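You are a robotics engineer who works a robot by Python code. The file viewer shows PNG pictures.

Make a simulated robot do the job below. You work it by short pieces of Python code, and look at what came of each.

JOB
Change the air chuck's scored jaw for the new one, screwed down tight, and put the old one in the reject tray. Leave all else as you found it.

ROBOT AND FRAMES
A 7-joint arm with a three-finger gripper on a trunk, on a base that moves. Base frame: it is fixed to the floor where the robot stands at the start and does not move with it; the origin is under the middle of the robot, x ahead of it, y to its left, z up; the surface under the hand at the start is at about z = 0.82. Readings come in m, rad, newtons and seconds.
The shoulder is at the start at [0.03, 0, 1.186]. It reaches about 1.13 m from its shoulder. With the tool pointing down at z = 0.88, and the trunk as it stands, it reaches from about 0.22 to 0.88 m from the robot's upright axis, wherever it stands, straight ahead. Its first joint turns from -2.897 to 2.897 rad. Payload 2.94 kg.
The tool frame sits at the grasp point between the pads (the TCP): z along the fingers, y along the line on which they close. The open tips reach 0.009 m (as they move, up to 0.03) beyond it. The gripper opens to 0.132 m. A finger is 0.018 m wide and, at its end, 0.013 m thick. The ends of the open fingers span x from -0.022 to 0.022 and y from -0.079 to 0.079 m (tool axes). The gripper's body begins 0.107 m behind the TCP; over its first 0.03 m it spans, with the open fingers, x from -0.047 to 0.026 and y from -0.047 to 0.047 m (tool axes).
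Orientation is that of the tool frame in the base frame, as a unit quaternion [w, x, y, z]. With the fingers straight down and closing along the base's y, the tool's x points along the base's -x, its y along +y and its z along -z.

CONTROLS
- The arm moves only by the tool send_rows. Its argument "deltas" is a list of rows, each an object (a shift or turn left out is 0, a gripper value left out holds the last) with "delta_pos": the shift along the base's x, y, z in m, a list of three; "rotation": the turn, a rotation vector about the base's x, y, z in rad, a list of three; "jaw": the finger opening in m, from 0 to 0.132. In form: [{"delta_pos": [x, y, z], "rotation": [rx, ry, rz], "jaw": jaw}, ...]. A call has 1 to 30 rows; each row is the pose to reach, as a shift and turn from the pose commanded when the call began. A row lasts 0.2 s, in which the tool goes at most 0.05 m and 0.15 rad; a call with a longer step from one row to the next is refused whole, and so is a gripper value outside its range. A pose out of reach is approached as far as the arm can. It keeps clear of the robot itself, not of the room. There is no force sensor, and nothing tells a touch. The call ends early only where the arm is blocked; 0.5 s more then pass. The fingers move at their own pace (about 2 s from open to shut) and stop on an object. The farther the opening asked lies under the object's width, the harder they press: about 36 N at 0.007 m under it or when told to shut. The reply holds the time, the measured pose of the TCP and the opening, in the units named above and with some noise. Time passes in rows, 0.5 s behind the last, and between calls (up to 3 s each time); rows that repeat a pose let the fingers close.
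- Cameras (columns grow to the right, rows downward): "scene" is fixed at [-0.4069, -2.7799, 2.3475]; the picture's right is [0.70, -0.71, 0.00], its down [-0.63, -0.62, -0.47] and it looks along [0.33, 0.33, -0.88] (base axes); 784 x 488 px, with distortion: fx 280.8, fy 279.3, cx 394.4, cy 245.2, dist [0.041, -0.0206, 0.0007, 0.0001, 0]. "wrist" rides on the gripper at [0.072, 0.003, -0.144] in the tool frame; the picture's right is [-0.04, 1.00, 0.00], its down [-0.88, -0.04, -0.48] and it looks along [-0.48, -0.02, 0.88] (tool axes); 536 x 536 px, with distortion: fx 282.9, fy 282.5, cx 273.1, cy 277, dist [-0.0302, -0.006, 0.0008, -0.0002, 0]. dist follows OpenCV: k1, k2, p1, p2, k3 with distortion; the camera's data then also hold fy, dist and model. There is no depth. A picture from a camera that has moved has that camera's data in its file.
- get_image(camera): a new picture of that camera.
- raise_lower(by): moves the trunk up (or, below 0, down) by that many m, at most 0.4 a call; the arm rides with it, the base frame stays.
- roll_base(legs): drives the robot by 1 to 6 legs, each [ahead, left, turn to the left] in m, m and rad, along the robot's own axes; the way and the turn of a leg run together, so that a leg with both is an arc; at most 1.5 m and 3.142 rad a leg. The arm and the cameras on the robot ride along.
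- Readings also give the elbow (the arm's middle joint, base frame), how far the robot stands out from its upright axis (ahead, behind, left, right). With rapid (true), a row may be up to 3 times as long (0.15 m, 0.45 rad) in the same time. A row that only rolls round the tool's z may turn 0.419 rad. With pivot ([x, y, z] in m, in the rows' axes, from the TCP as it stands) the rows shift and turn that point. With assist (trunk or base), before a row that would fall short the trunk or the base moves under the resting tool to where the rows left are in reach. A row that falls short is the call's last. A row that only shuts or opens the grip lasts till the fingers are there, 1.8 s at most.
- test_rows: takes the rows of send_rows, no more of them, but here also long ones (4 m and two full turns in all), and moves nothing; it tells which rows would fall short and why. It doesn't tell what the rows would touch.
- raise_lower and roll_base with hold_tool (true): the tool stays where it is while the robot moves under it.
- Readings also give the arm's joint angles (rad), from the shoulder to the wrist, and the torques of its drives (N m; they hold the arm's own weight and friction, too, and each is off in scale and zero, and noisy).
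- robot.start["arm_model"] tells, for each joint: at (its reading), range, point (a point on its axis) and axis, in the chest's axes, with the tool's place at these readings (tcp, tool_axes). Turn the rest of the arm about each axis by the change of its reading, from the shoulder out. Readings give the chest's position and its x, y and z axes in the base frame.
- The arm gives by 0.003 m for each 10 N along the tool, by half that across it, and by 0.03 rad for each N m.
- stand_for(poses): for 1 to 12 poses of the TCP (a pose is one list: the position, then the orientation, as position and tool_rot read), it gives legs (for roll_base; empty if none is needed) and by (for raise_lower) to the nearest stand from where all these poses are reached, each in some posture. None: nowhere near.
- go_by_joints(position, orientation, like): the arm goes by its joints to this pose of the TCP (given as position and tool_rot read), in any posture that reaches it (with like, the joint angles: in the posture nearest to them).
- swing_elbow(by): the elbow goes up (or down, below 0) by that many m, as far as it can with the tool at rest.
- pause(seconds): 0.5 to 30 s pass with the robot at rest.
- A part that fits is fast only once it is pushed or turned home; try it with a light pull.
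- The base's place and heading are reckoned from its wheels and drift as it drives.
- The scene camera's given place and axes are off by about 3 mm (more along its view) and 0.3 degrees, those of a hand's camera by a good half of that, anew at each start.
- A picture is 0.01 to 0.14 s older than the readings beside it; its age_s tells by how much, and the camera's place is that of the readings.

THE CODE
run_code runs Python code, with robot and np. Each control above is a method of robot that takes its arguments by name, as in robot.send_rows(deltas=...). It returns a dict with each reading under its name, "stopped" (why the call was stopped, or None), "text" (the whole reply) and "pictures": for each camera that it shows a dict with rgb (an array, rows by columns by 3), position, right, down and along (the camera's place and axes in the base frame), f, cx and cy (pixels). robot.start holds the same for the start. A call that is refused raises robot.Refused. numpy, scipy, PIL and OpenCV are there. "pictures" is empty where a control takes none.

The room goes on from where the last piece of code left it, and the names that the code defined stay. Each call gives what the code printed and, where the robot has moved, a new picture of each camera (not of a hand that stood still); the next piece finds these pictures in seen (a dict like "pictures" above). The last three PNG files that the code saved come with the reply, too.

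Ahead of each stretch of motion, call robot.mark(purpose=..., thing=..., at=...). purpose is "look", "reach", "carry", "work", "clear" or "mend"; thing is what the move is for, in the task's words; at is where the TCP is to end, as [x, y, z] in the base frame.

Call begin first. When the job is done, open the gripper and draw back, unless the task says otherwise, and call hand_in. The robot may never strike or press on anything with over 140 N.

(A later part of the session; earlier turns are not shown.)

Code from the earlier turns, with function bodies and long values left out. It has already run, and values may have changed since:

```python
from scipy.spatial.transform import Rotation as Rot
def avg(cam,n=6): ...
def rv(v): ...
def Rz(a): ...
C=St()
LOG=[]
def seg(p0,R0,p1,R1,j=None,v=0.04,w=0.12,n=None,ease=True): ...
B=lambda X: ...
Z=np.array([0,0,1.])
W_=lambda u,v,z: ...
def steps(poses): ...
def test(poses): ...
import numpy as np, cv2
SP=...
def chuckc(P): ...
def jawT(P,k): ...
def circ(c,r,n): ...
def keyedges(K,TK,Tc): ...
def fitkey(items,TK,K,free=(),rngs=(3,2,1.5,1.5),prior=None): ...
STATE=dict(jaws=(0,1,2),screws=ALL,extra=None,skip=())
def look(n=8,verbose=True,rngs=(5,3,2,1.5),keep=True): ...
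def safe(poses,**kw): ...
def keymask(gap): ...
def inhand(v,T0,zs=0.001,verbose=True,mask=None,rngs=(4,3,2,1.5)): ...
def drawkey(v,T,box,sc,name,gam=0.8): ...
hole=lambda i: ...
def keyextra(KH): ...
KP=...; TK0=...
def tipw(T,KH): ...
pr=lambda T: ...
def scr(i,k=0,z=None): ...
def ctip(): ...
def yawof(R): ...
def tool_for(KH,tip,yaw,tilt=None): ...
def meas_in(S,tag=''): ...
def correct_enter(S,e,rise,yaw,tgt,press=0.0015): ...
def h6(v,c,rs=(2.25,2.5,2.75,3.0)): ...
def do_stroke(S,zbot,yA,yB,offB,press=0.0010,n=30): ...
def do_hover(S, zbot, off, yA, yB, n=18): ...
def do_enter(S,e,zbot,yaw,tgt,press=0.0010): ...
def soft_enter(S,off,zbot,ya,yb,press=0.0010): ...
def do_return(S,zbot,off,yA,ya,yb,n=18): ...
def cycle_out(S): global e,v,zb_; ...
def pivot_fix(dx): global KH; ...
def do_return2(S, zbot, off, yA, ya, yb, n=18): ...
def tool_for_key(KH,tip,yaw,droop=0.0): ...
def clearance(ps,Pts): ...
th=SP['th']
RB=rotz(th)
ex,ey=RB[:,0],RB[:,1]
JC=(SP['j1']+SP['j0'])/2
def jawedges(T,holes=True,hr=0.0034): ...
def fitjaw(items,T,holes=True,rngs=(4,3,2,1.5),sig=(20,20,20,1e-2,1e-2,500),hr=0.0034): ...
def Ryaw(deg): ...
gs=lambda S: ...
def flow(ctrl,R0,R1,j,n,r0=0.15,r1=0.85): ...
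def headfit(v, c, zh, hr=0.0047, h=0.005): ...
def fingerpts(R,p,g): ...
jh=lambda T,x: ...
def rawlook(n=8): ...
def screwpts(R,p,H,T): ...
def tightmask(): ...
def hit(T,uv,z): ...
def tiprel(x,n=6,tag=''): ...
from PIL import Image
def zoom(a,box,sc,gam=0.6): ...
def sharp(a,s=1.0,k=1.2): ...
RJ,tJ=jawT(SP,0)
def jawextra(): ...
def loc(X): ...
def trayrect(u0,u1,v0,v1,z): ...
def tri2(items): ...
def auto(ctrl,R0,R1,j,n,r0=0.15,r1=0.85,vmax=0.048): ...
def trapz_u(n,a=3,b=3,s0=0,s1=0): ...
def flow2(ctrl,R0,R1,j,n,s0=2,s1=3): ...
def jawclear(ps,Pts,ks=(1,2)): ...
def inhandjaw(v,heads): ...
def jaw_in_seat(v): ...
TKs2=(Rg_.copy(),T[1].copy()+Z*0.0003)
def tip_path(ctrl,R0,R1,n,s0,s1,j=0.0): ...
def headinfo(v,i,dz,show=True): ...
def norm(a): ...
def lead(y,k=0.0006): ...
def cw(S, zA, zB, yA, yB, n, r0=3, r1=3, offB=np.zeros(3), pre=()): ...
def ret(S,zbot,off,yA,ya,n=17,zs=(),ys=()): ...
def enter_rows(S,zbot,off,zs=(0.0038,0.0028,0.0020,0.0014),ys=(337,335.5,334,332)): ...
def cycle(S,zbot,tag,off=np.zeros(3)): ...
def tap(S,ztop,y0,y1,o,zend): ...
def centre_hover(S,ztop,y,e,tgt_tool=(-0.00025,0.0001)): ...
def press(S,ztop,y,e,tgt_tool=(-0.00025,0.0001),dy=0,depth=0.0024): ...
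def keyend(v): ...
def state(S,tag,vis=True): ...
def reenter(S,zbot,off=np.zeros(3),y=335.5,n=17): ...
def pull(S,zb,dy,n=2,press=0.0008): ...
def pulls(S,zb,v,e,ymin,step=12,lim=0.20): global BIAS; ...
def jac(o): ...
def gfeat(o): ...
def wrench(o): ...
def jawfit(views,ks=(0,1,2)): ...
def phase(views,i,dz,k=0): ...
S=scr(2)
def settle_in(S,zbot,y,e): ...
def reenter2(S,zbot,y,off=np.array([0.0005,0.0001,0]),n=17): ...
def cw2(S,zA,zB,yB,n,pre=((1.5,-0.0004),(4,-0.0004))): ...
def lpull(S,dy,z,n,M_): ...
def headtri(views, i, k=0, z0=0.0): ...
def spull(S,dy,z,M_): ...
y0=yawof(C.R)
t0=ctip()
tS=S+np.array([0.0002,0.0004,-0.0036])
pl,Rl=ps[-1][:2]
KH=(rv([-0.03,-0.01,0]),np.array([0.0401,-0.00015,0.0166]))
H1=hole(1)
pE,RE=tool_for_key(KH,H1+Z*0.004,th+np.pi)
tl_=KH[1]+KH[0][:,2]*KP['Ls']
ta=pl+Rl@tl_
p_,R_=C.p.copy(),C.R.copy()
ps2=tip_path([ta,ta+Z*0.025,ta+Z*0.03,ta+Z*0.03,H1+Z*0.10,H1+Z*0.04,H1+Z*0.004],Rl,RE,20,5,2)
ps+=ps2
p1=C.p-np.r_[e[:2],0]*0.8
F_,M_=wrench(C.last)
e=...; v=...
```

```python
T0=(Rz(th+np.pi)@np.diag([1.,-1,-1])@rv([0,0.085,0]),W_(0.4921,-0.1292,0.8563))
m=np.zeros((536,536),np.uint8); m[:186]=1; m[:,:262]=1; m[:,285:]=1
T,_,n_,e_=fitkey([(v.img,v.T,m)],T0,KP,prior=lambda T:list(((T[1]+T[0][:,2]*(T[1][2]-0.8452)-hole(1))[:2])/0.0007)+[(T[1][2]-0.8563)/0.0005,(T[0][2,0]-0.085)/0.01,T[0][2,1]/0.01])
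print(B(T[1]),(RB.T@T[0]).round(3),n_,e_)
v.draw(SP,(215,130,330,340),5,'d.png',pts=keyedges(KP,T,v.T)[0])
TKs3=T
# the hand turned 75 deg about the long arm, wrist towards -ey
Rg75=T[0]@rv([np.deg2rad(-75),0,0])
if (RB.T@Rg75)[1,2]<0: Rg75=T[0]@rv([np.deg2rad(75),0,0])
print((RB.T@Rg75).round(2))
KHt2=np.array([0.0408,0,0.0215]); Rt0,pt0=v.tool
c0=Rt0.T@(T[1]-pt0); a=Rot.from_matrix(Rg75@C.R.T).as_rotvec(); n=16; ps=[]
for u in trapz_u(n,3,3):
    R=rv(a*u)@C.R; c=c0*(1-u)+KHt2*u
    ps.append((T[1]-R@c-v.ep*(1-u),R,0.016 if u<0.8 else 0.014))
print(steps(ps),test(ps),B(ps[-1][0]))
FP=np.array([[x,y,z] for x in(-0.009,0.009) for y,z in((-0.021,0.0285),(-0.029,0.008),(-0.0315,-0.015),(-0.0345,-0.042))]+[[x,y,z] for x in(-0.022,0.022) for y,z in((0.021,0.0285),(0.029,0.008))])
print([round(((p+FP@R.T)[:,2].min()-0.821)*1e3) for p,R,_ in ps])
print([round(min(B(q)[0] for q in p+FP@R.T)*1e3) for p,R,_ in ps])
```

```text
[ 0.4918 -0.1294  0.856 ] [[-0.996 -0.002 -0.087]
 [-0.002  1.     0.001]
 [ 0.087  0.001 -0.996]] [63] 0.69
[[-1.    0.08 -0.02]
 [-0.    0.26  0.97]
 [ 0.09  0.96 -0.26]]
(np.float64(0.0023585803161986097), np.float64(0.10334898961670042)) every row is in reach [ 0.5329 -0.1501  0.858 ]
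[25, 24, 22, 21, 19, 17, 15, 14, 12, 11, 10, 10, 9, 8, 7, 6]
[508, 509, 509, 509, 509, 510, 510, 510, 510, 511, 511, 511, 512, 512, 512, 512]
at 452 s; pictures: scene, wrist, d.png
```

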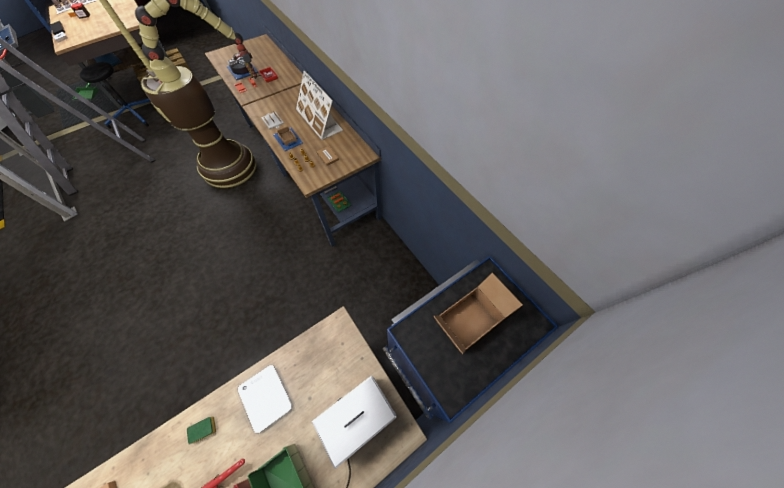

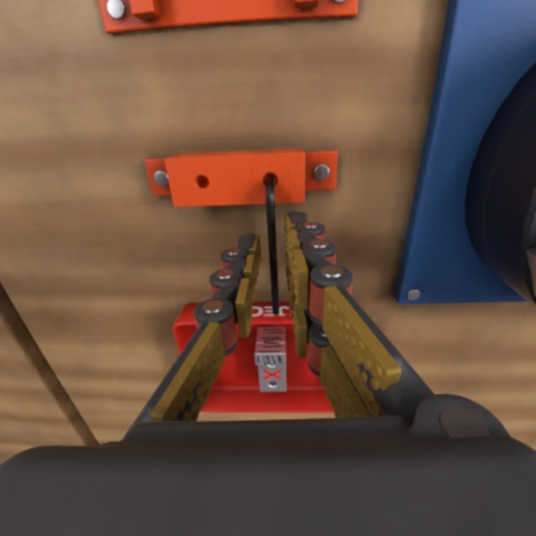

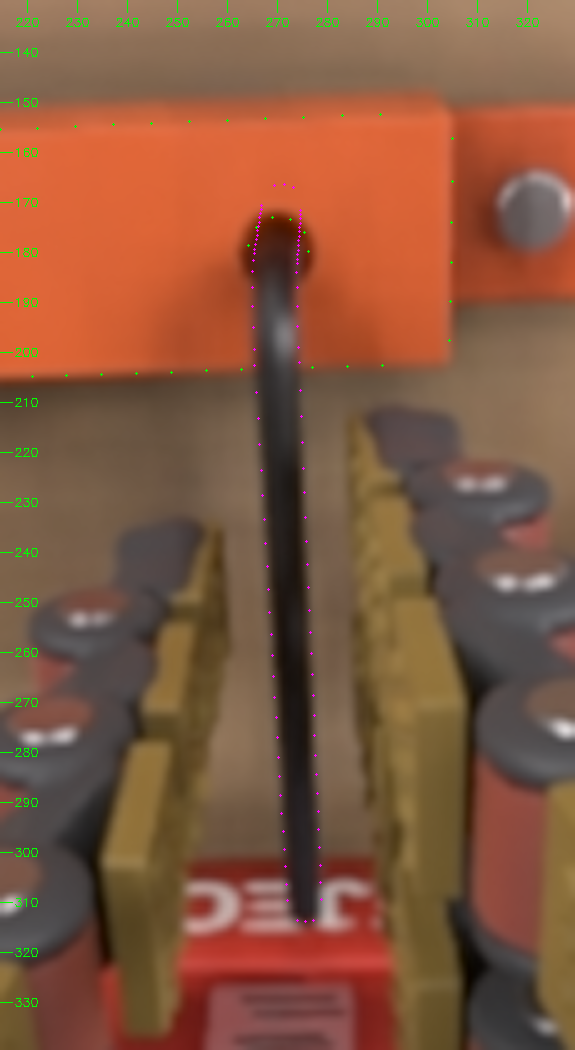

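```python
us=trapz_u(16,3,3)
ps=[(p+Z*0.0015*u,R,j) for (p,R,j),u in zip(ps,us)]
robot.mark(purpose='reach',thing='hex key',at=[float(x) for x in ps[-1][0]])
safe(ps)
v=look(10,keep=False); vQ=v
print('corner in tool',v.tool[0].T@(TKs3[1]-v.tool[1])*1e3,'long',v.tool[0].T@TKs3[0][:,0])
v.draw(SP,(190,130,350,340),5,'d.png',pts=keyedges(KP,TKs3,v.T)[0])
```

```text
t 456.1 pos [ 0.4987 -0.2415  0.8611] err mm [0.7 0.3 1.6] rot mrad [-3. -2. -4.] gap 0.0136 
   q [0.775, 1.093, 0.456, 0.941, 0.915, 1.707, -0.965] tq [-0.63, -52.83, -16.03, -9.96, 1.65, 2.66, 0.25]
fit (228, 0.319) tool-cmd mm [-1.7 -2.5  2. ] mrad [-0. -1. -3.] | tool-given [-1.1 -0.9  0.5] [-2. -3. -0.]
corner in tool [39.3467 -2.5676 24.8612] long [ 1.     -0.0001 -0.0033]
at 456 s; pictures: scene, wrist, d.png
```

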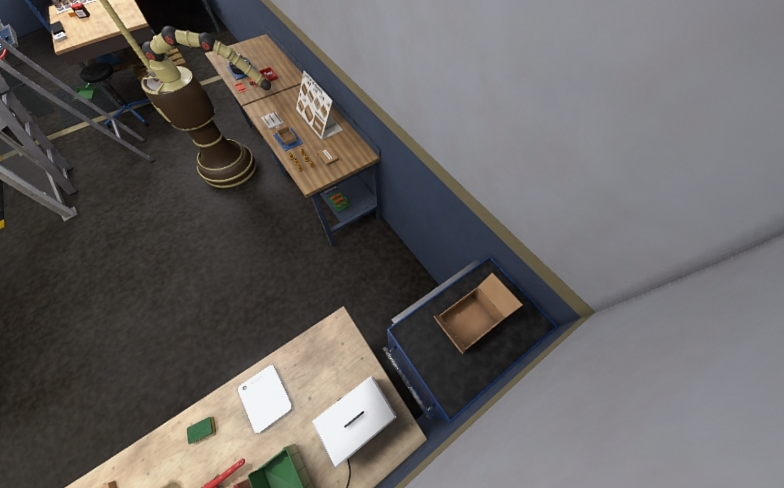

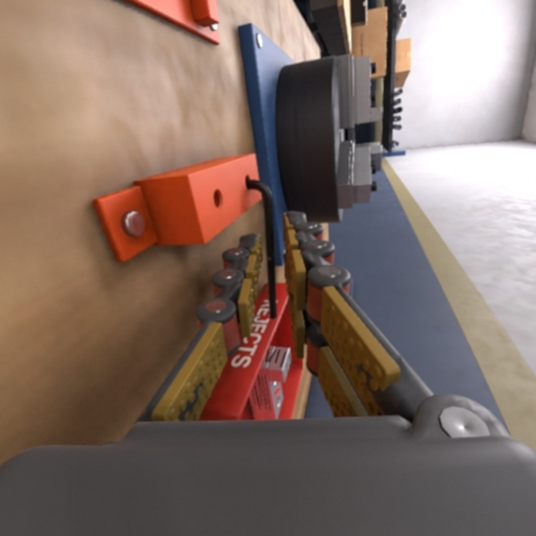

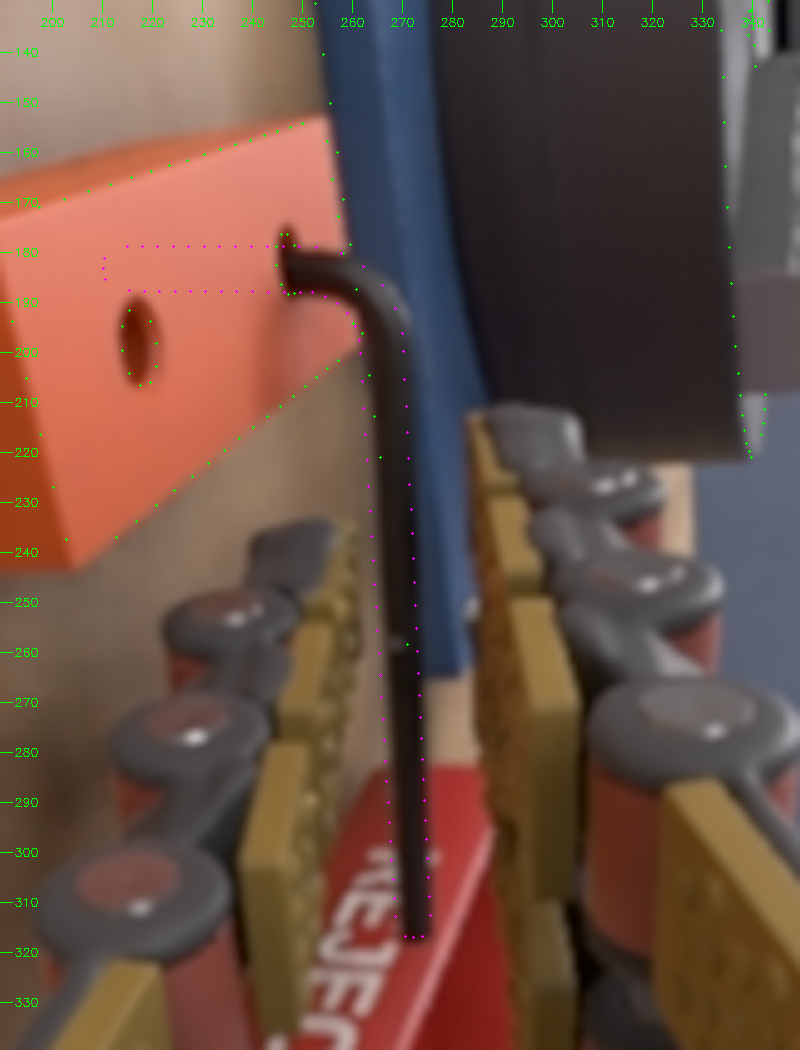

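```python
w,_=avg('wrist',30)
a=np.rot90(zoom(sharp(w['rgbf'],1.0,0.8),(325,45,400,225),8,0.6)); Image.fromarray(a).save('side.png')
pts=np.vstack([circ(scr(i,k)+Z*dz,0.005,16)[0] for k in (0,1,2) for i in (1,2) for dz in (0.0003,)]+[jawedges((jawT(SP,k)[0],jawT(SP,k)[0]@np.array([JC,0,SP['zb']])+tJ),False)[0] for k in (0,2)])
v.draw(SP,(325,45,400,225),8,'d.png',pts=pts); Image.open('d.png').rotate(90,expand=True).save('d.png')
p1=C.p+C.R@np.array([-0.0005,-0.0016,0.0032])
safe([(p1,C.R,0.011),(p1,C.R,0.0)])
```

```text
t 457.2 pos [ 0.4985 -0.2407  0.8575] err mm [-0.3 -1.4  0.4] rot mrad [ 3.  1. -2.] gap 0.0055 
   q [0.773, 1.1, 0.454, 0.937, 0.918, 1.705, -0.963] tq [-0.34, -51.04, -15.81, -10.11, 1.32, 2.11, 0.18]
at 457 s; pictures: scene, wrist, side.png, d.png
```

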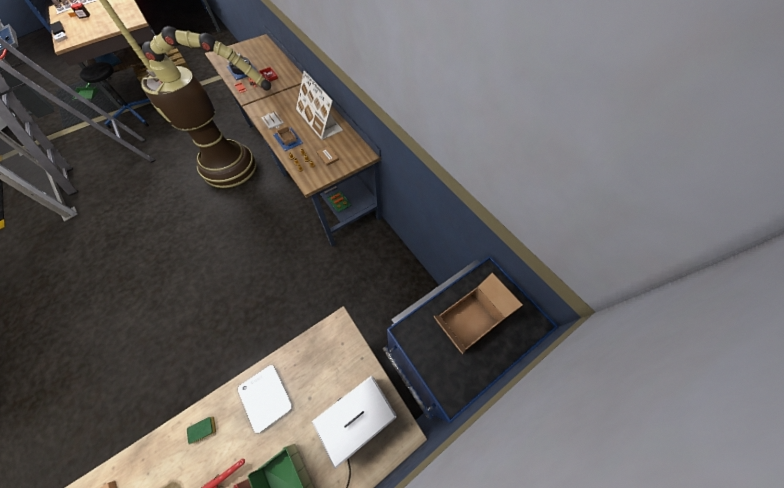

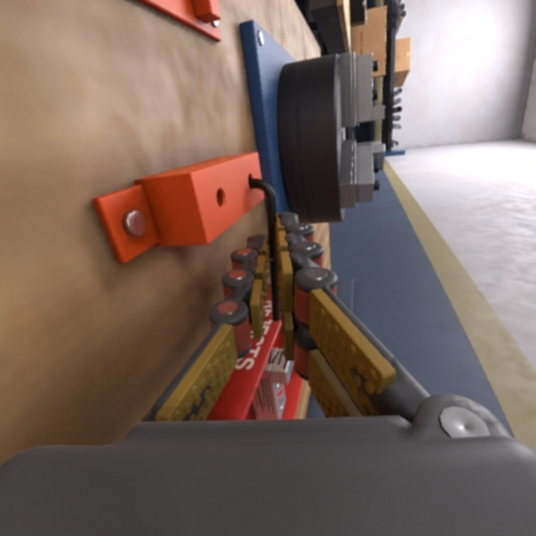

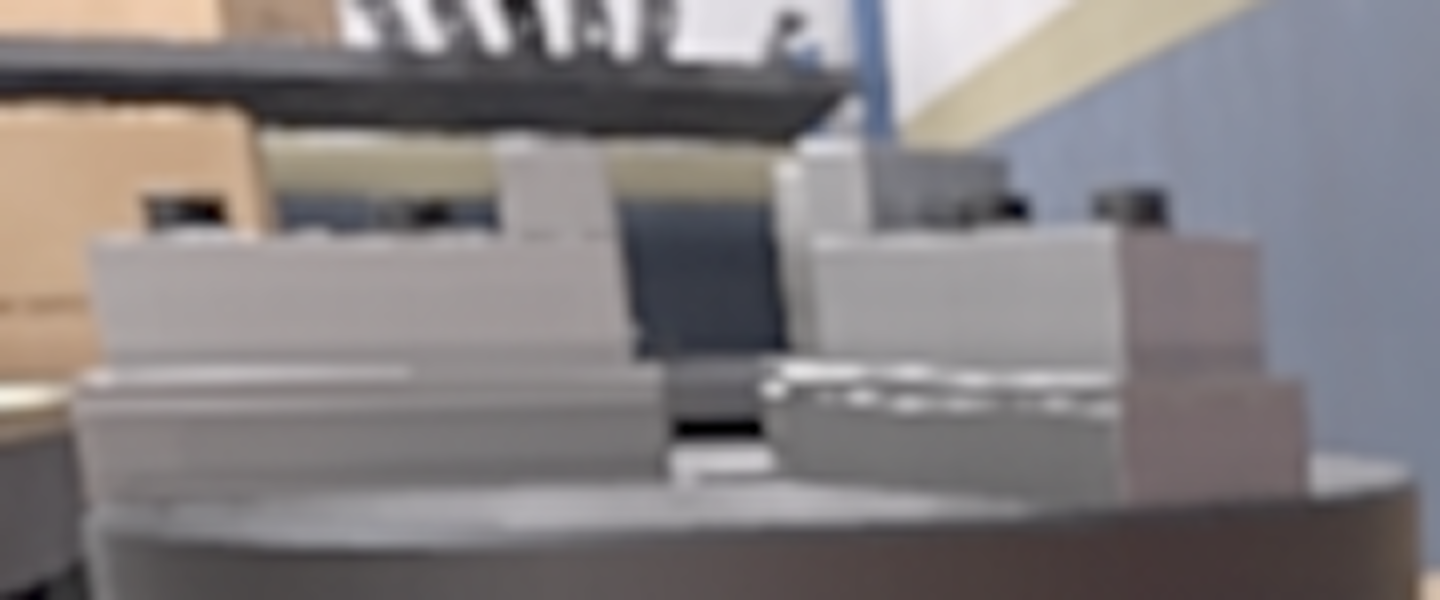

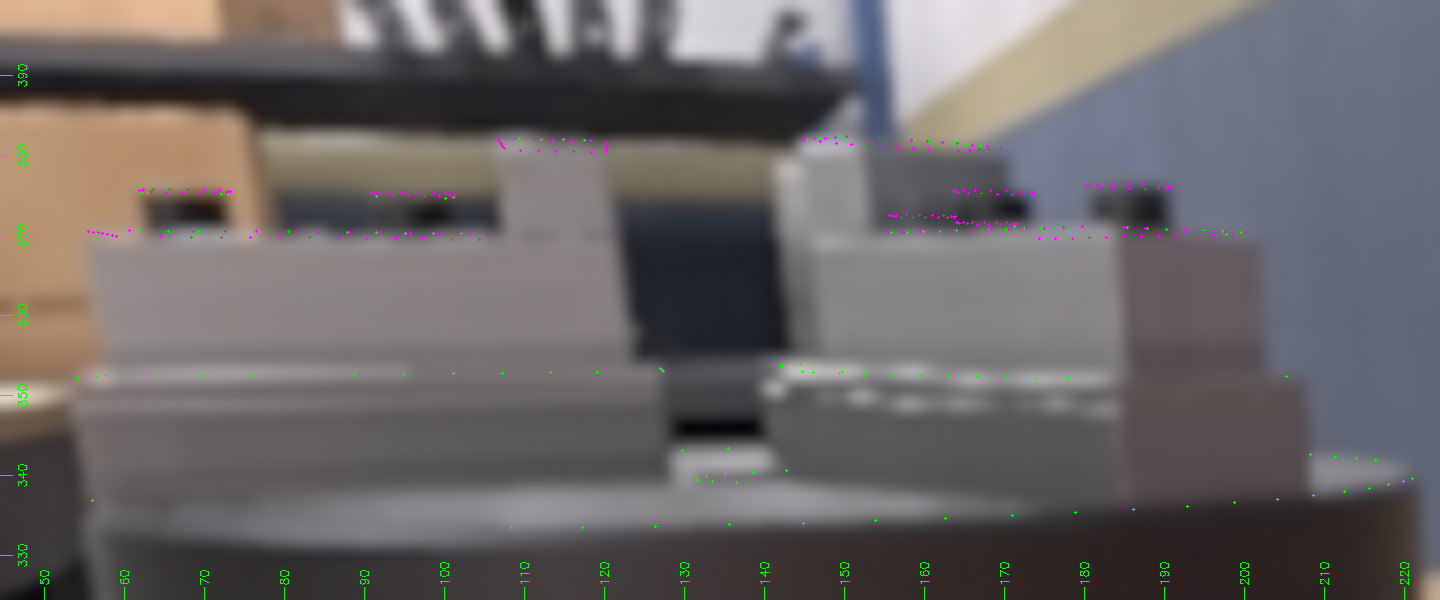

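```python
KH=(Rg75.T@TKs3[0],np.array([0.0400,0,0.022])); STATE['extra']=keyextra(KH)
v=look(10,keep=False); vG2=v
Tw=(v.tool[0].T@TKs3[0],v.tool[0].T@(TKs3[1]-v.tool[1])); print('from stand pose',Tw[1]*1e3,Tw[0][:,2])
m=keymask(v.gap).copy(); m[:,:252]=1
KH=inhand(v,(Tw[0],Tw[1]*[1,0,1]),zs=0.0007,mask=m); drawkey(v,KH,(225,150,310,335),6,'d.png')
TKr=(np.c_[-ey,-Z,ex],W_(0.3661,-0.1922,0.8358)); print(np.linalg.det(TKr[0]))
Rr=TKr[0]@KH[0].T; pr_=TKr[1]-Rr@KH[1]; print((RB.T@Rr).round(2),B(pr_))
upk=-(C.R@KH[0][:,2]); p0=C.p.copy(); hv=pr_+Z*0.012
ps=flow2([p0,p0+upk*0.05,p0+upk*0.075,p0+Z*0.085,hv+Z*0.09+ex*0.03,hv+Z*0.04+ex*0.005,hv],C.R,Rr,0.0,26,6,3)
print(steps(ps),test(ps))
KQ=np.array([KH[1],KH[1]+KH[0][:,2]*KP['Ls'],KH[1]-KH[0][:,0]*KP['Ll']])
for p,R,_ in ps: print((np.array([B(q) for q in p+KQ@R.T])*1e3).round().astype(int).tolist())
```

```text
fit (241, 0.328) tool-cmd mm [-1.4 -3.3  1.7] mrad [ 2.  3. -5.] | tool-given [ 0.  -1.1  0.2] [-2.  2. -2.]
from stand pose [40.3236 -0.7761 22.298 ] [-0.0032 -0.9664  0.257 ]
key in hand: corner [40.3  0.1 22.2] short dir [ 0.    -0.997  0.076] long [ 1.     0.    -0.004] tip [ 40.3 -32.7  24.7] [15] 0.22
1.0
[[ 0.   -1.    0.08]
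 [-1.   -0.    0.  ]
 [-0.   -0.08 -1.  ]] [ 0.3645 -0.152   0.8581]
(np.float64(0.019041966210725257), np.float64(0.14541283993335302)) every row is in reach
[[493, -126, 856], [490, -132, 824], [584, -125, 848]]
[[493, -125, 860], [490, -131, 828], [584, -124, 852]]
[[494, -124, 865], [491, -130, 833], [585, -124, 857]]
[[494, -123, 872], [491, -129, 840], [585, -122, 864]]
[[494, -122, 880], [492, -128, 848], [586, -121, 872]]
[[495, -120, 888], [492, -126, 856], [586, -120, 880]]
[[494, -120, 896], [492, -127, 864], [585, -118, 890]]
[[491, -122, 902], [491, -130, 870], [582, -115, 899]]
[[486, -126, 906], [489, -135, 874], [577, -112, 908]]
[[480, -131, 908], [486, -142, 878], [568, -109, 916]]
[[471, -137, 910], [480, -150, 881], [556, -106, 923]]
[[460, -144, 911], [472, -158, 884], [540, -104, 928]]
[[446, -151, 911], [462, -166, 886], [520, -102, 931]]
[[431, -158, 909], [451, -172, 887], [499, -100, 932]]
[[416, -165, 906], [438, -179, 887], [475, -99, 930]]
[[401, -171, 902], [427, -184, 886], [452, -99, 925]]
[[389, -177, 896], [416, -188, 883], [431, -98, 918]]
[[379, -182, 890], [409, -191, 880], [412, -98, 908]]
[[373, -186, 883], [404, -193, 876], [396, -98, 897]]
[[370, -189, 876], [402, -193, 872], [384, -99, 885]]
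[[369, -191, 869], [402, -193, 867], [376, -100, 874]]
[[368, -192, 863], [401, -193, 862], [370, -100, 864]]
[[368, -192, 857], [401, -192, 857], [368, -100, 857]]
[[367, -192, 852], [400, -192, 852], [367, -100, 852]]
[[366, -192, 849], [399, -192, 849], [366, -100, 849]]
[[366, -192, 848], [399, -192, 848], [366, -100, 848]]
at 457 s; pictures: scene, wrist, d.png
```

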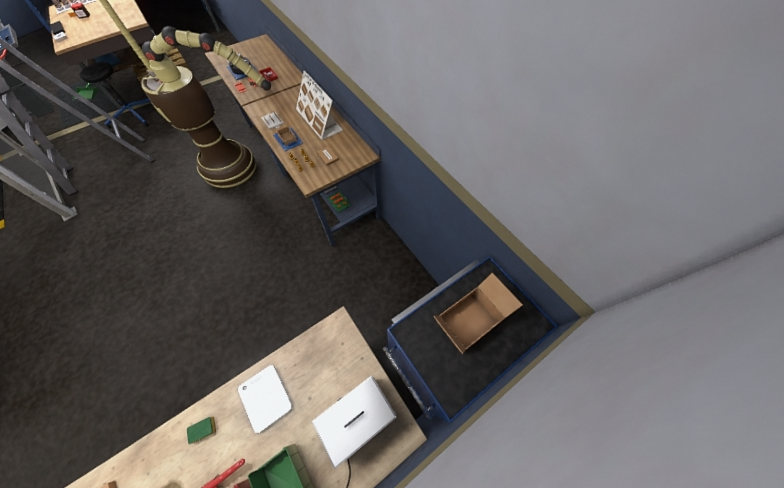

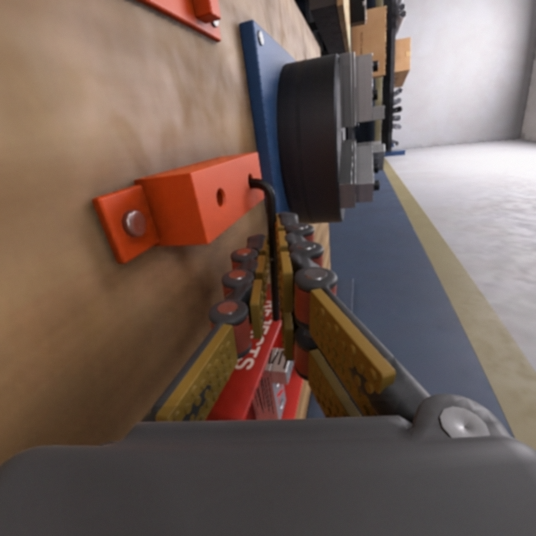

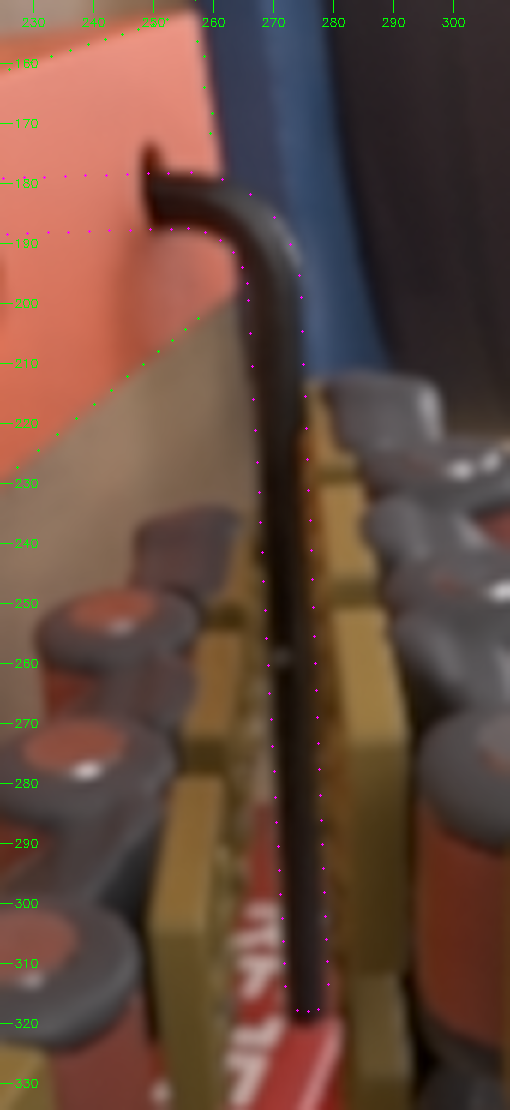

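```python
KH=(Tw[0],np.array([0.0399,0,0.0219])); STATE['extra']=keyextra(KH)
Rr=TKr[0]@KH[0].T; pr_=TKr[1]-Rr@KH[1]; print((RB.T@Rr).round(2),B(pr_))
upk=-(C.R@KH[0][:,2]); p0=C.p.copy(); hv=pr_+Z*0.012
ps=flow2([p0,p0+upk*0.05,p0+upk*0.075,p0+Z*0.085,hv+Z*0.09+ex*0.03,hv+Z*0.04+ex*0.005,hv],C.R,Rr,0.0,25,5,3)
print(steps(ps))
KQ=np.array([KH[1],KH[1]+KH[0][:,2]*KP['Ls'],KH[1]-KH[0][:,0]*KP['Ll']])
tips=np.array([B(p+R@KQ[1]) for p,R,_ in ps]); print((tips[:10]*1e3).round(1).tolist())
robot.mark(purpose='carry',thing='hex key',at=[float(x) for x in pr_])
safe(ps)
v=look(10,keep=False); vR=v
KH3=inhand(v,KH,zs=0.0007)
drawkey(v,KH3,(170,110,350,350),4,'d.png')
print([ (B(v.tool[1]+v.tool[0]@q)*1e3).round(1).tolist() for q in KQ])
```

```text
[[-0.   -0.97  0.26]
 [-1.    0.    0.  ]
 [-0.   -0.26 -0.97]] [ 0.3606 -0.1524  0.8572]
(np.float64(0.020362703320589013), np.float64(0.15279567869811142))
[[490.3, -126.3, 823.6], [490.6, -126.3, 827.5], [491.1, -126.3, 833.5], [491.7, -126.3, 841.0], [492.1, -126.3, 849.5], [492.5, -128.0, 857.0], [492.5, -131.6, 863.2], [491.8, -137.0, 867.9], [490.3, -144.3, 871.5], [486.6, -151.7, 875.0]]
Traceback (most recent call last):
  File "code175", line 9, in <module>
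    safe(ps)
    ~~~~^^^^
  File "code20", line 18, in safe
    return send(poses,**kw)
  File "code4", line 21, in send
    out=robot.send_rows(deltas=mkrows(ch),**kw)
Refused: row 9 steps farther than a row can; nothing moved
at 457 s; pictures: scene, wrist
```

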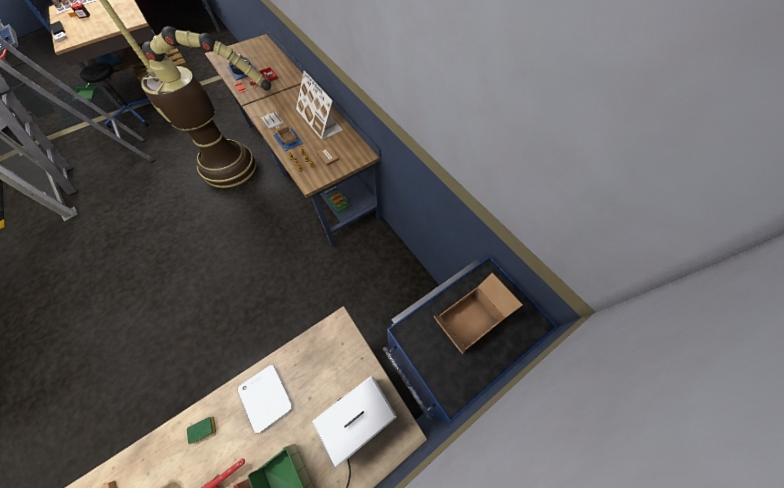

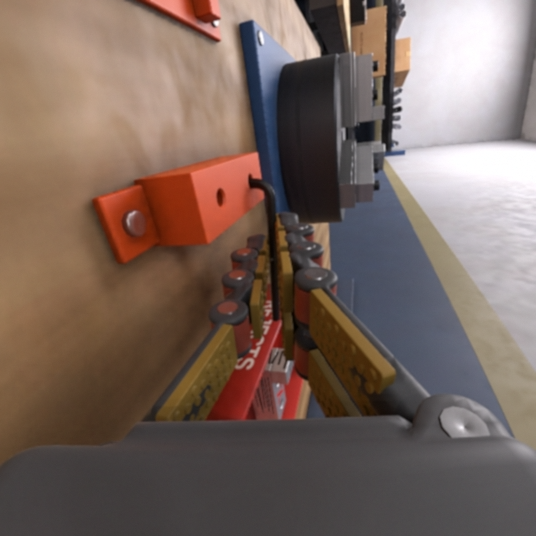

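```python
ps=flow2([p0,p0+upk*0.05,p0+upk*0.075,p0+Z*0.085,hv+Z*0.09+ex*0.03,hv+Z*0.04+ex*0.005,hv],C.R,Rr,0.0,27,6,2)
print(steps(ps))
robot.mark(purpose='carry',thing='hex key',at=[float(x) for x in pr_])
safe(ps)
v=look(10,keep=False); vR=v
KH3=inhand(v,KH,zs=0.0007)
drawkey(v,KH3,(170,110,350,350),4,'d.png')
print([ (B(v.tool[1]+v.tool[0]@q)*1e3).round(1).tolist() for q in KQ])
```

```text
(np.float64(0.018864026373406347), np.float64(0.13369621886084748))
t 462.9 pos [ 0.3269 -0.2122  0.8699] err mm [-1.1  1.5  0.7] rot mrad [4. 1. 2.] gap 0.0049 
   q [0.581, -0.213, 1.15, 1.775, 0.524, 0.222, -2.475] tq [-0.75, -23.34, -14.92, -9.84, 0.26, -0.57, 0.15]
fit (106, 0.203) tool-cmd mm [-1.   0.9  0.8] mrad [ 5.  2. -1.] | tool-given [ 0.8  0.7 -0.2] [ 1. -2. -2.]
key in hand: corner [39.9  0.  22. ] short dir [ 0.001 -0.905  0.425] long [ 1.    -0.    -0.002] tip [ 39.9 -29.7  35.9] [43] 0.16
[[364.9, -191.4, 848.4], [397.8, -191.4, 848.3], [365.0, -99.7, 848.8]]
at 463 s; pictures: scene, wrist, d.png
```

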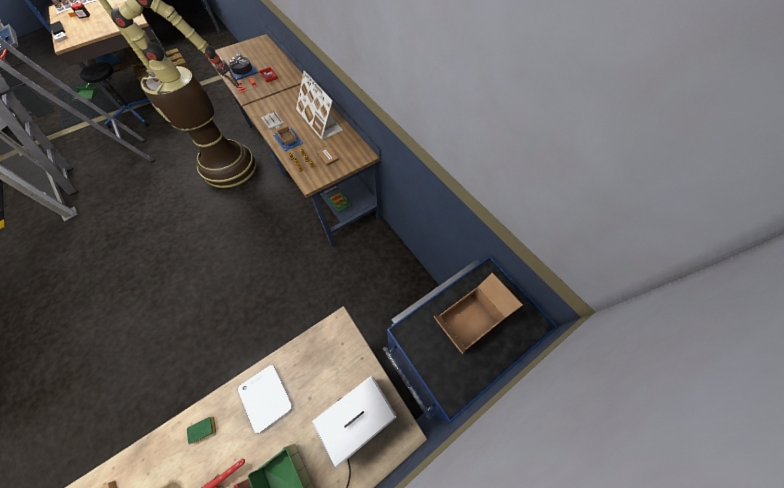

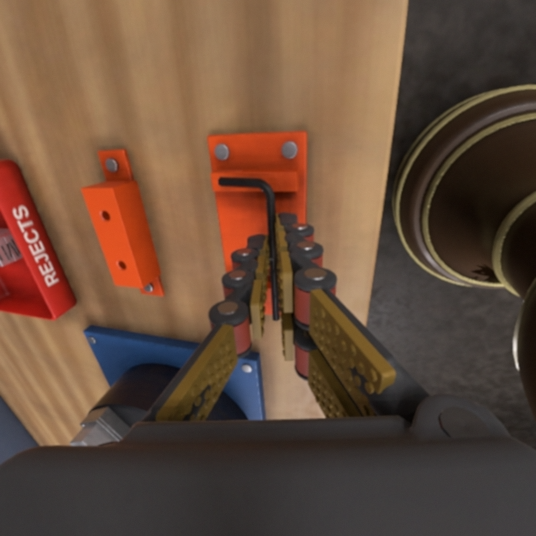

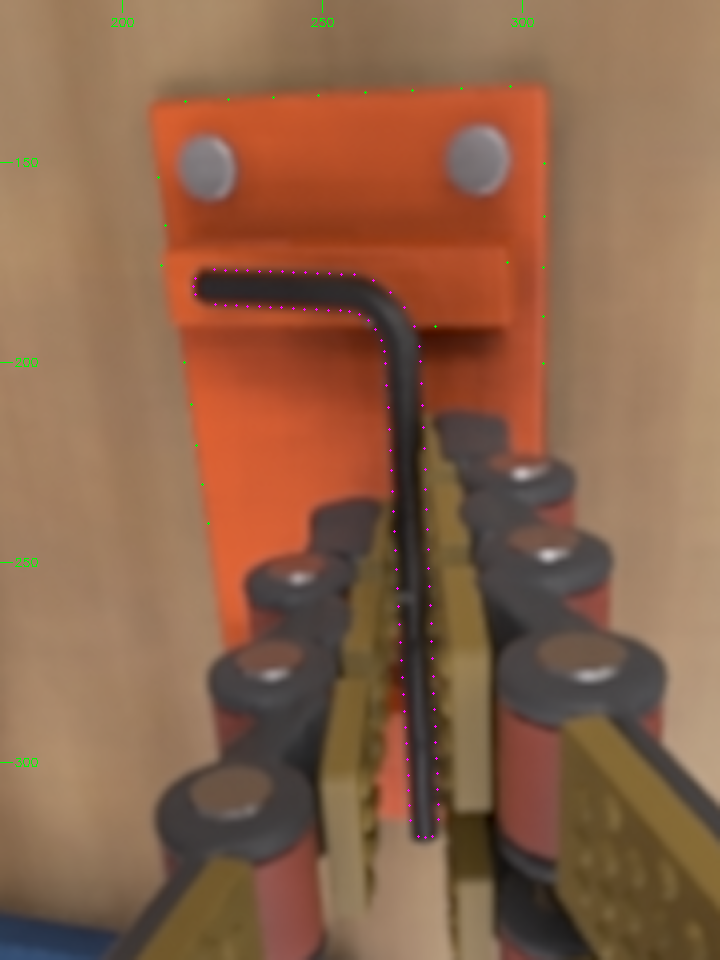

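```python
p1=pr_-v.ep*np.array([0.7,0.7,0.5])+Z*0.0012
ps=seg(C.p,C.R,p1,C.R,0.0,n=5)
safe(ps)
v=look(6,keep=False); KH4=inhand(v,KH3,zs=0.0007)
KQ4=np.array([KH4[1],KH4[1]+KH4[0][:,2]*KP['Ls'],KH4[1]-KH4[0][:,0]*KP['Ll']])
print([ (B(v.tool[1]+v.tool[0]@q)*1e3).round(1).tolist() for q in KQ4])
if B(v.tool[1]+v.tool[0]@KQ4[0])[2]<0.840:
    robot.mark(purpose='clear',thing='hex key',at=[float(x) for x in C.p+Z*0.15])
    safe([(C.p,C.R,0.012)]); STATE['extra']=None
    v=look(8,keep=False); v.draw(SP,(170,110,350,350),4,'d.png',pts=keyedges(KP,TK0,v.T)[0])
```

```text
t 464.4 pos [ 0.3291 -0.2142  0.861 ] err mm [0.4 0.1 3. ] rot mrad [-1. -2. -2.] gap 0.0049 
   q [0.579, -0.209, 1.185, 1.745, 0.546, 0.206, -2.494] tq [-2.01, -21.55, -13.5, -8.54, 0.32, -0.16, 0.13]
fit (109, 0.248) tool-cmd mm [-0.   0.7  2.1] mrad [ 1. -2. -2.] | tool-given [ 1.1  0.7 -0. ] [ 1. -3. -2.]
key in hand: corner [40.2 -0.3 22. ] short dir [-0.014 -0.917  0.399] long [ 1.    -0.009  0.014] tip [ 39.8 -30.4  35.1] [42] 0.43
[[367.0, -192.3, 838.6], [399.5, -192.0, 833.8], [366.3, -100.6, 840.2]]
t 465.1 pos [ 0.3291 -0.213   0.8595] err mm [0.4 1.3 1.5] rot mrad [-1. -2. -2.] gap 0.0119 
   q [0.576, -0.208, 1.185, 1.745, 0.546, 0.204, -2.492] tq [-0.02, -23.27, -14.62, -9.59, 0.32, -0.45, 0.17]
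fit (110, 0.237) tool-cmd mm [0.5 1.1 1. ] mrad [ 1. -1. -2.] | tool-given [0.7 1.5 1.2] [ 2. -2. -1.]
at 465 s; pictures: scene, wrist, d.png
```

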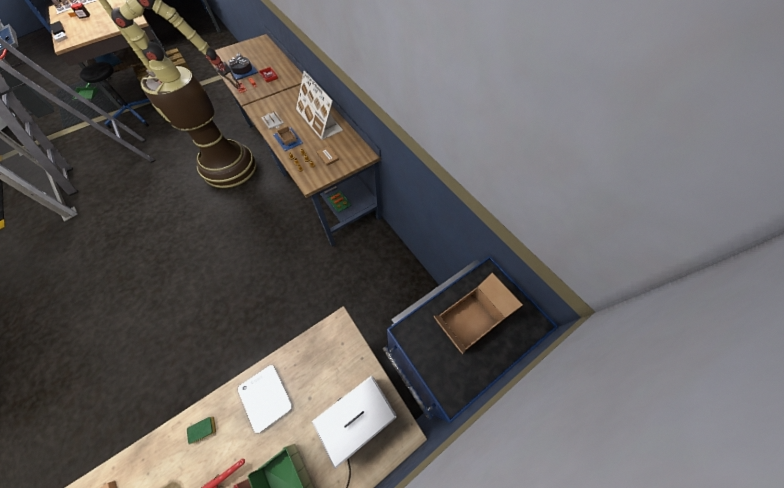

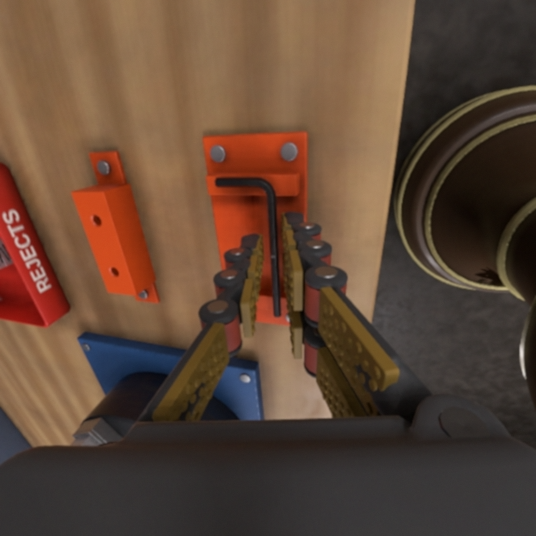

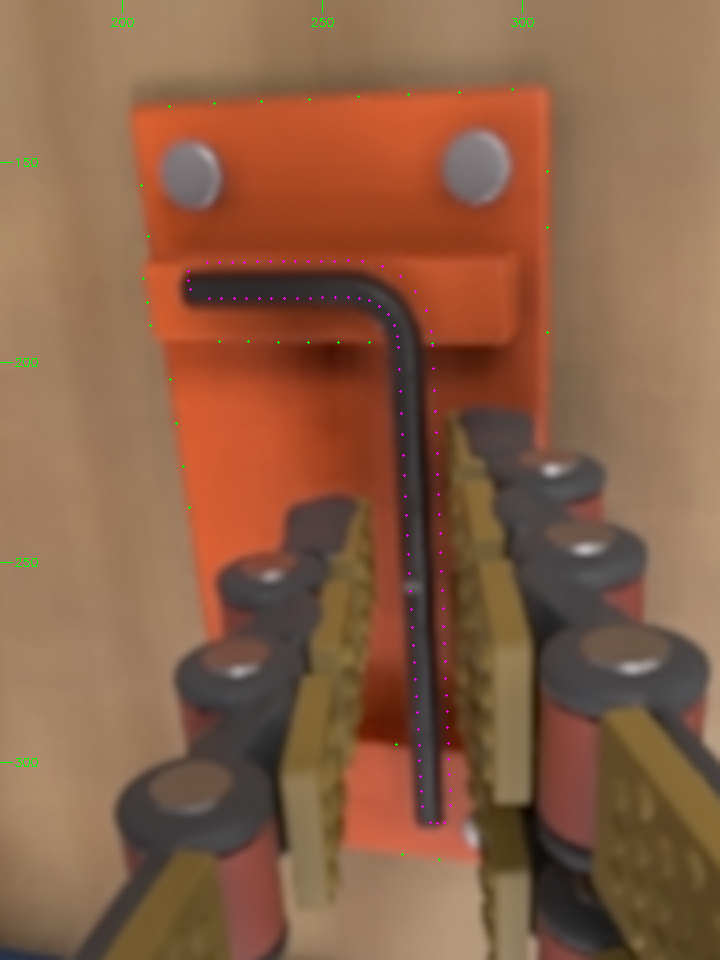

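```python
p0=C.p.copy(); back_=-C.R[:,2]; pF=np.array([0.45,-0.17,1.06])
ps=flow2([p0,p0+Z*0.04+back_*0.01,p0+Z*0.10,pF-Z*0.04,pF],C.R,Ryaw(yawof(C.R)),0.012,12,3,1)
ps=[(p,R,0.012 if i<2 else 0.08) for i,(p,R,_) in enumerate(ps)]
print(steps(ps))
robot.mark(purpose='clear',thing='hex key',at=[float(x) for x in pF])
safe(ps)
w,_=avg('wrist',10); Image.fromarray(zoom(w['rgbf'],(60,40,480,420),3,0.85)).save('f.png')
s_=robot.get_image(camera='scene')['pictures']['scene']['rgb']
Image.fromarray(np.hstack([zoom(x.astype(float),(170,10,400,210),3,0.9) for x in (robot.start['pictures']['scene']['rgb'],s_)])).save('s.png')
```

```text
(np.float64(0.037491432085408345), np.float64(0.0519886005912077))
t 468.0 pos [ 0.4493 -0.1694  1.0617] err mm [-0.7  0.6  1.7] rot mrad [7. 1. 2.] gap 0.0799 
   q [0.33, 0.031, 0.613, 1.593, 0.007, 0.902, -1.728] tq [-0.2, -31.43, -15.91, -13.75, 0.19, 0.0, 0.13]
at 468 s; pictures: scene, wrist, f.png, s.png
```

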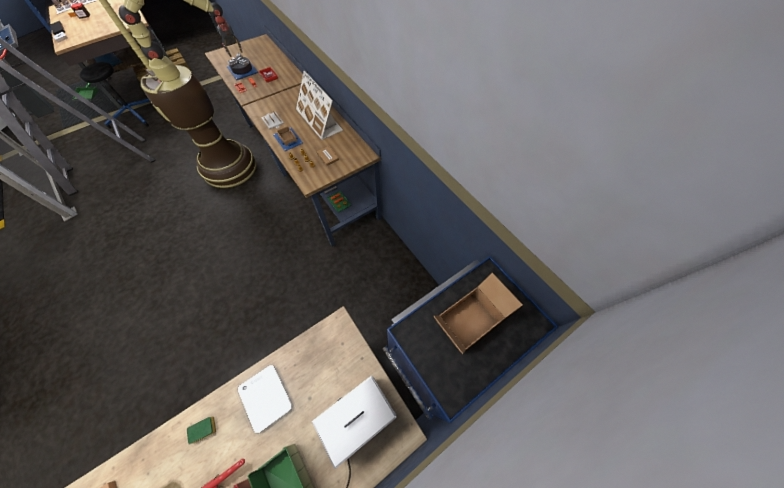

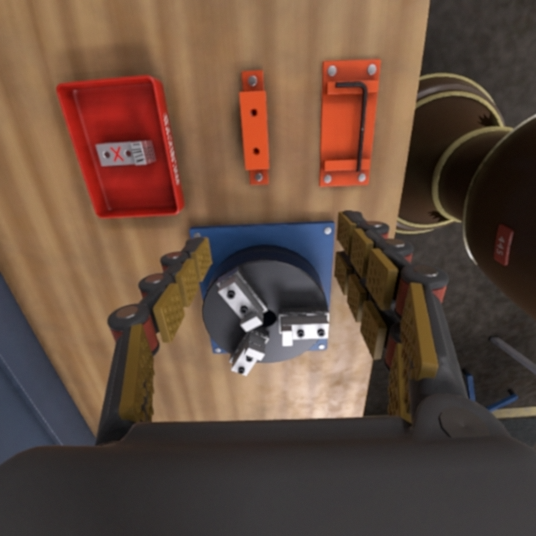

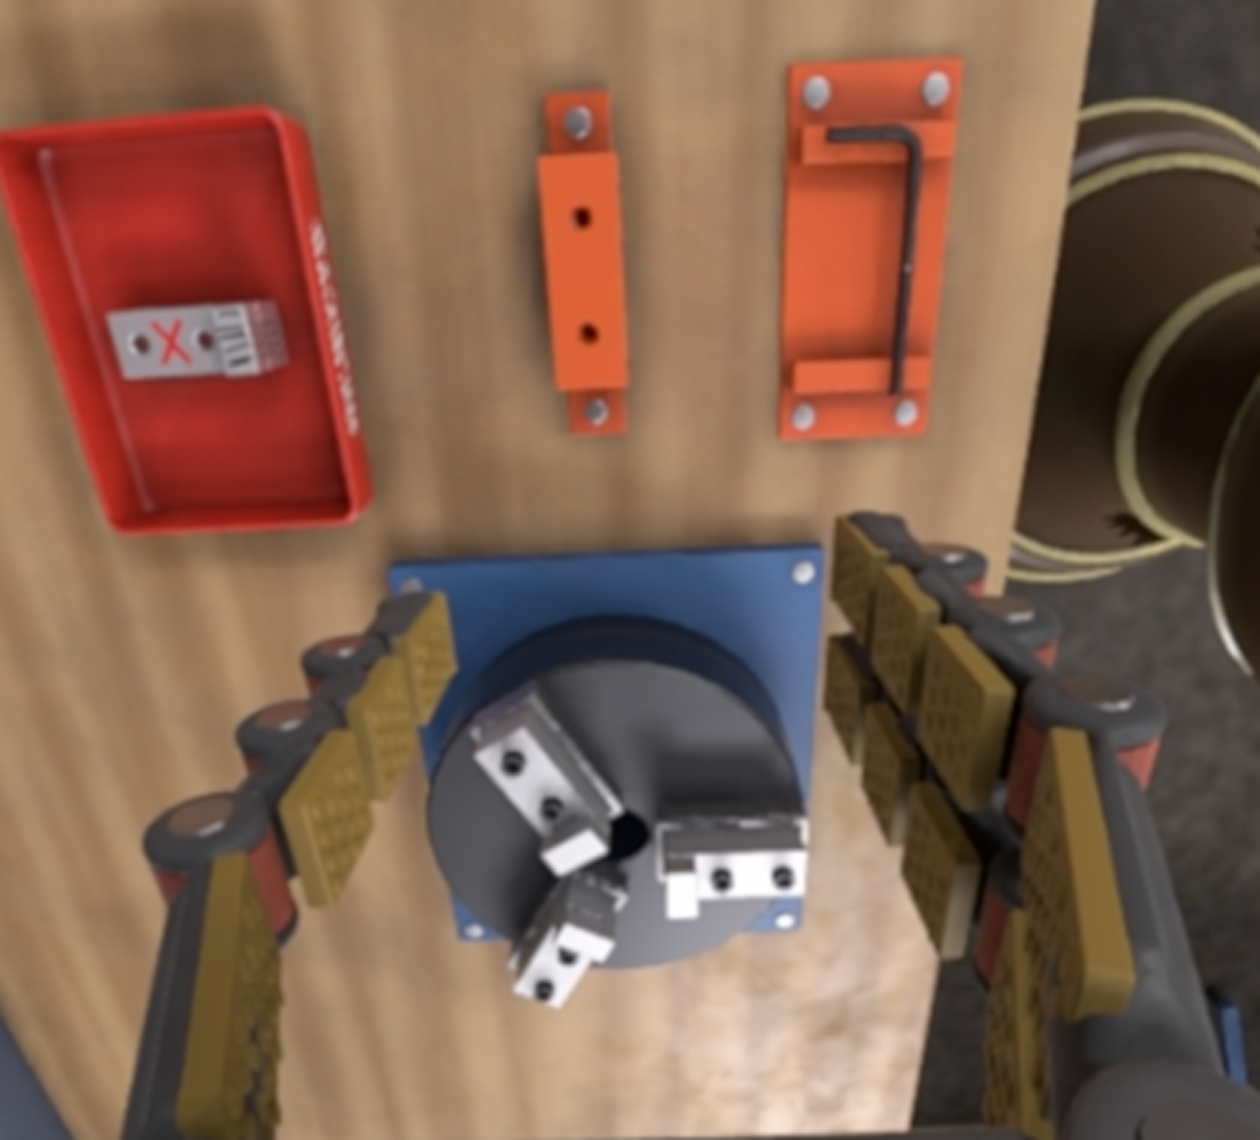

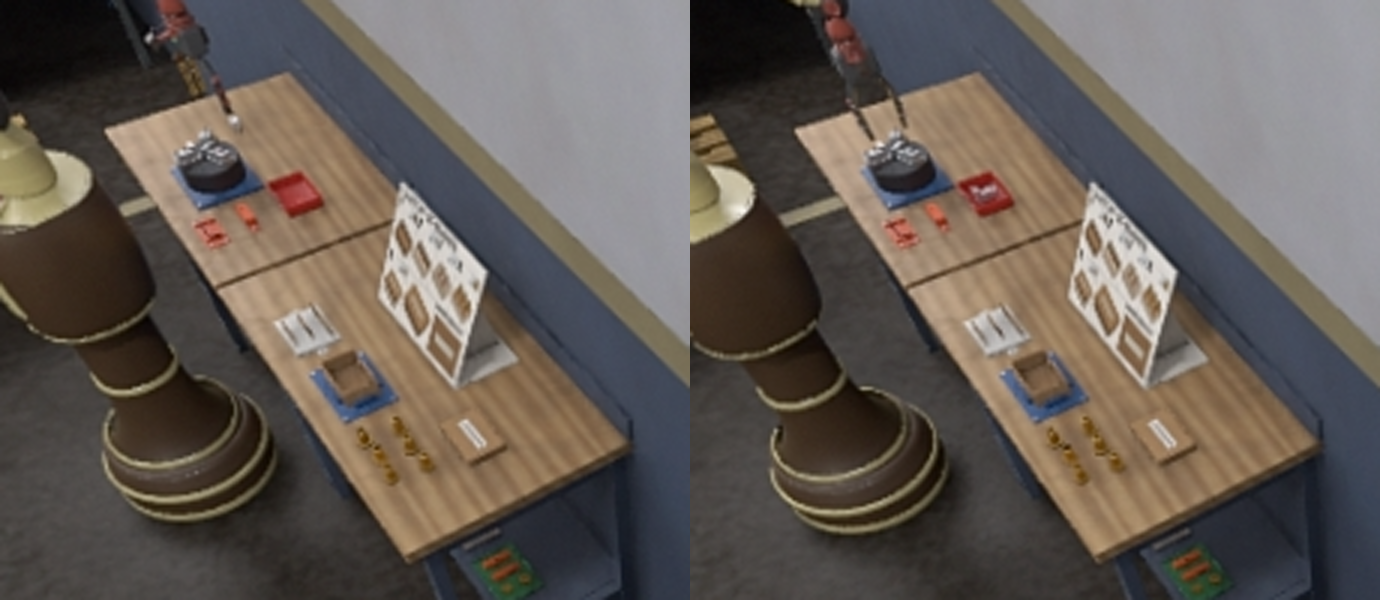

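Request:
hand_in()

```text
Handed in.
```

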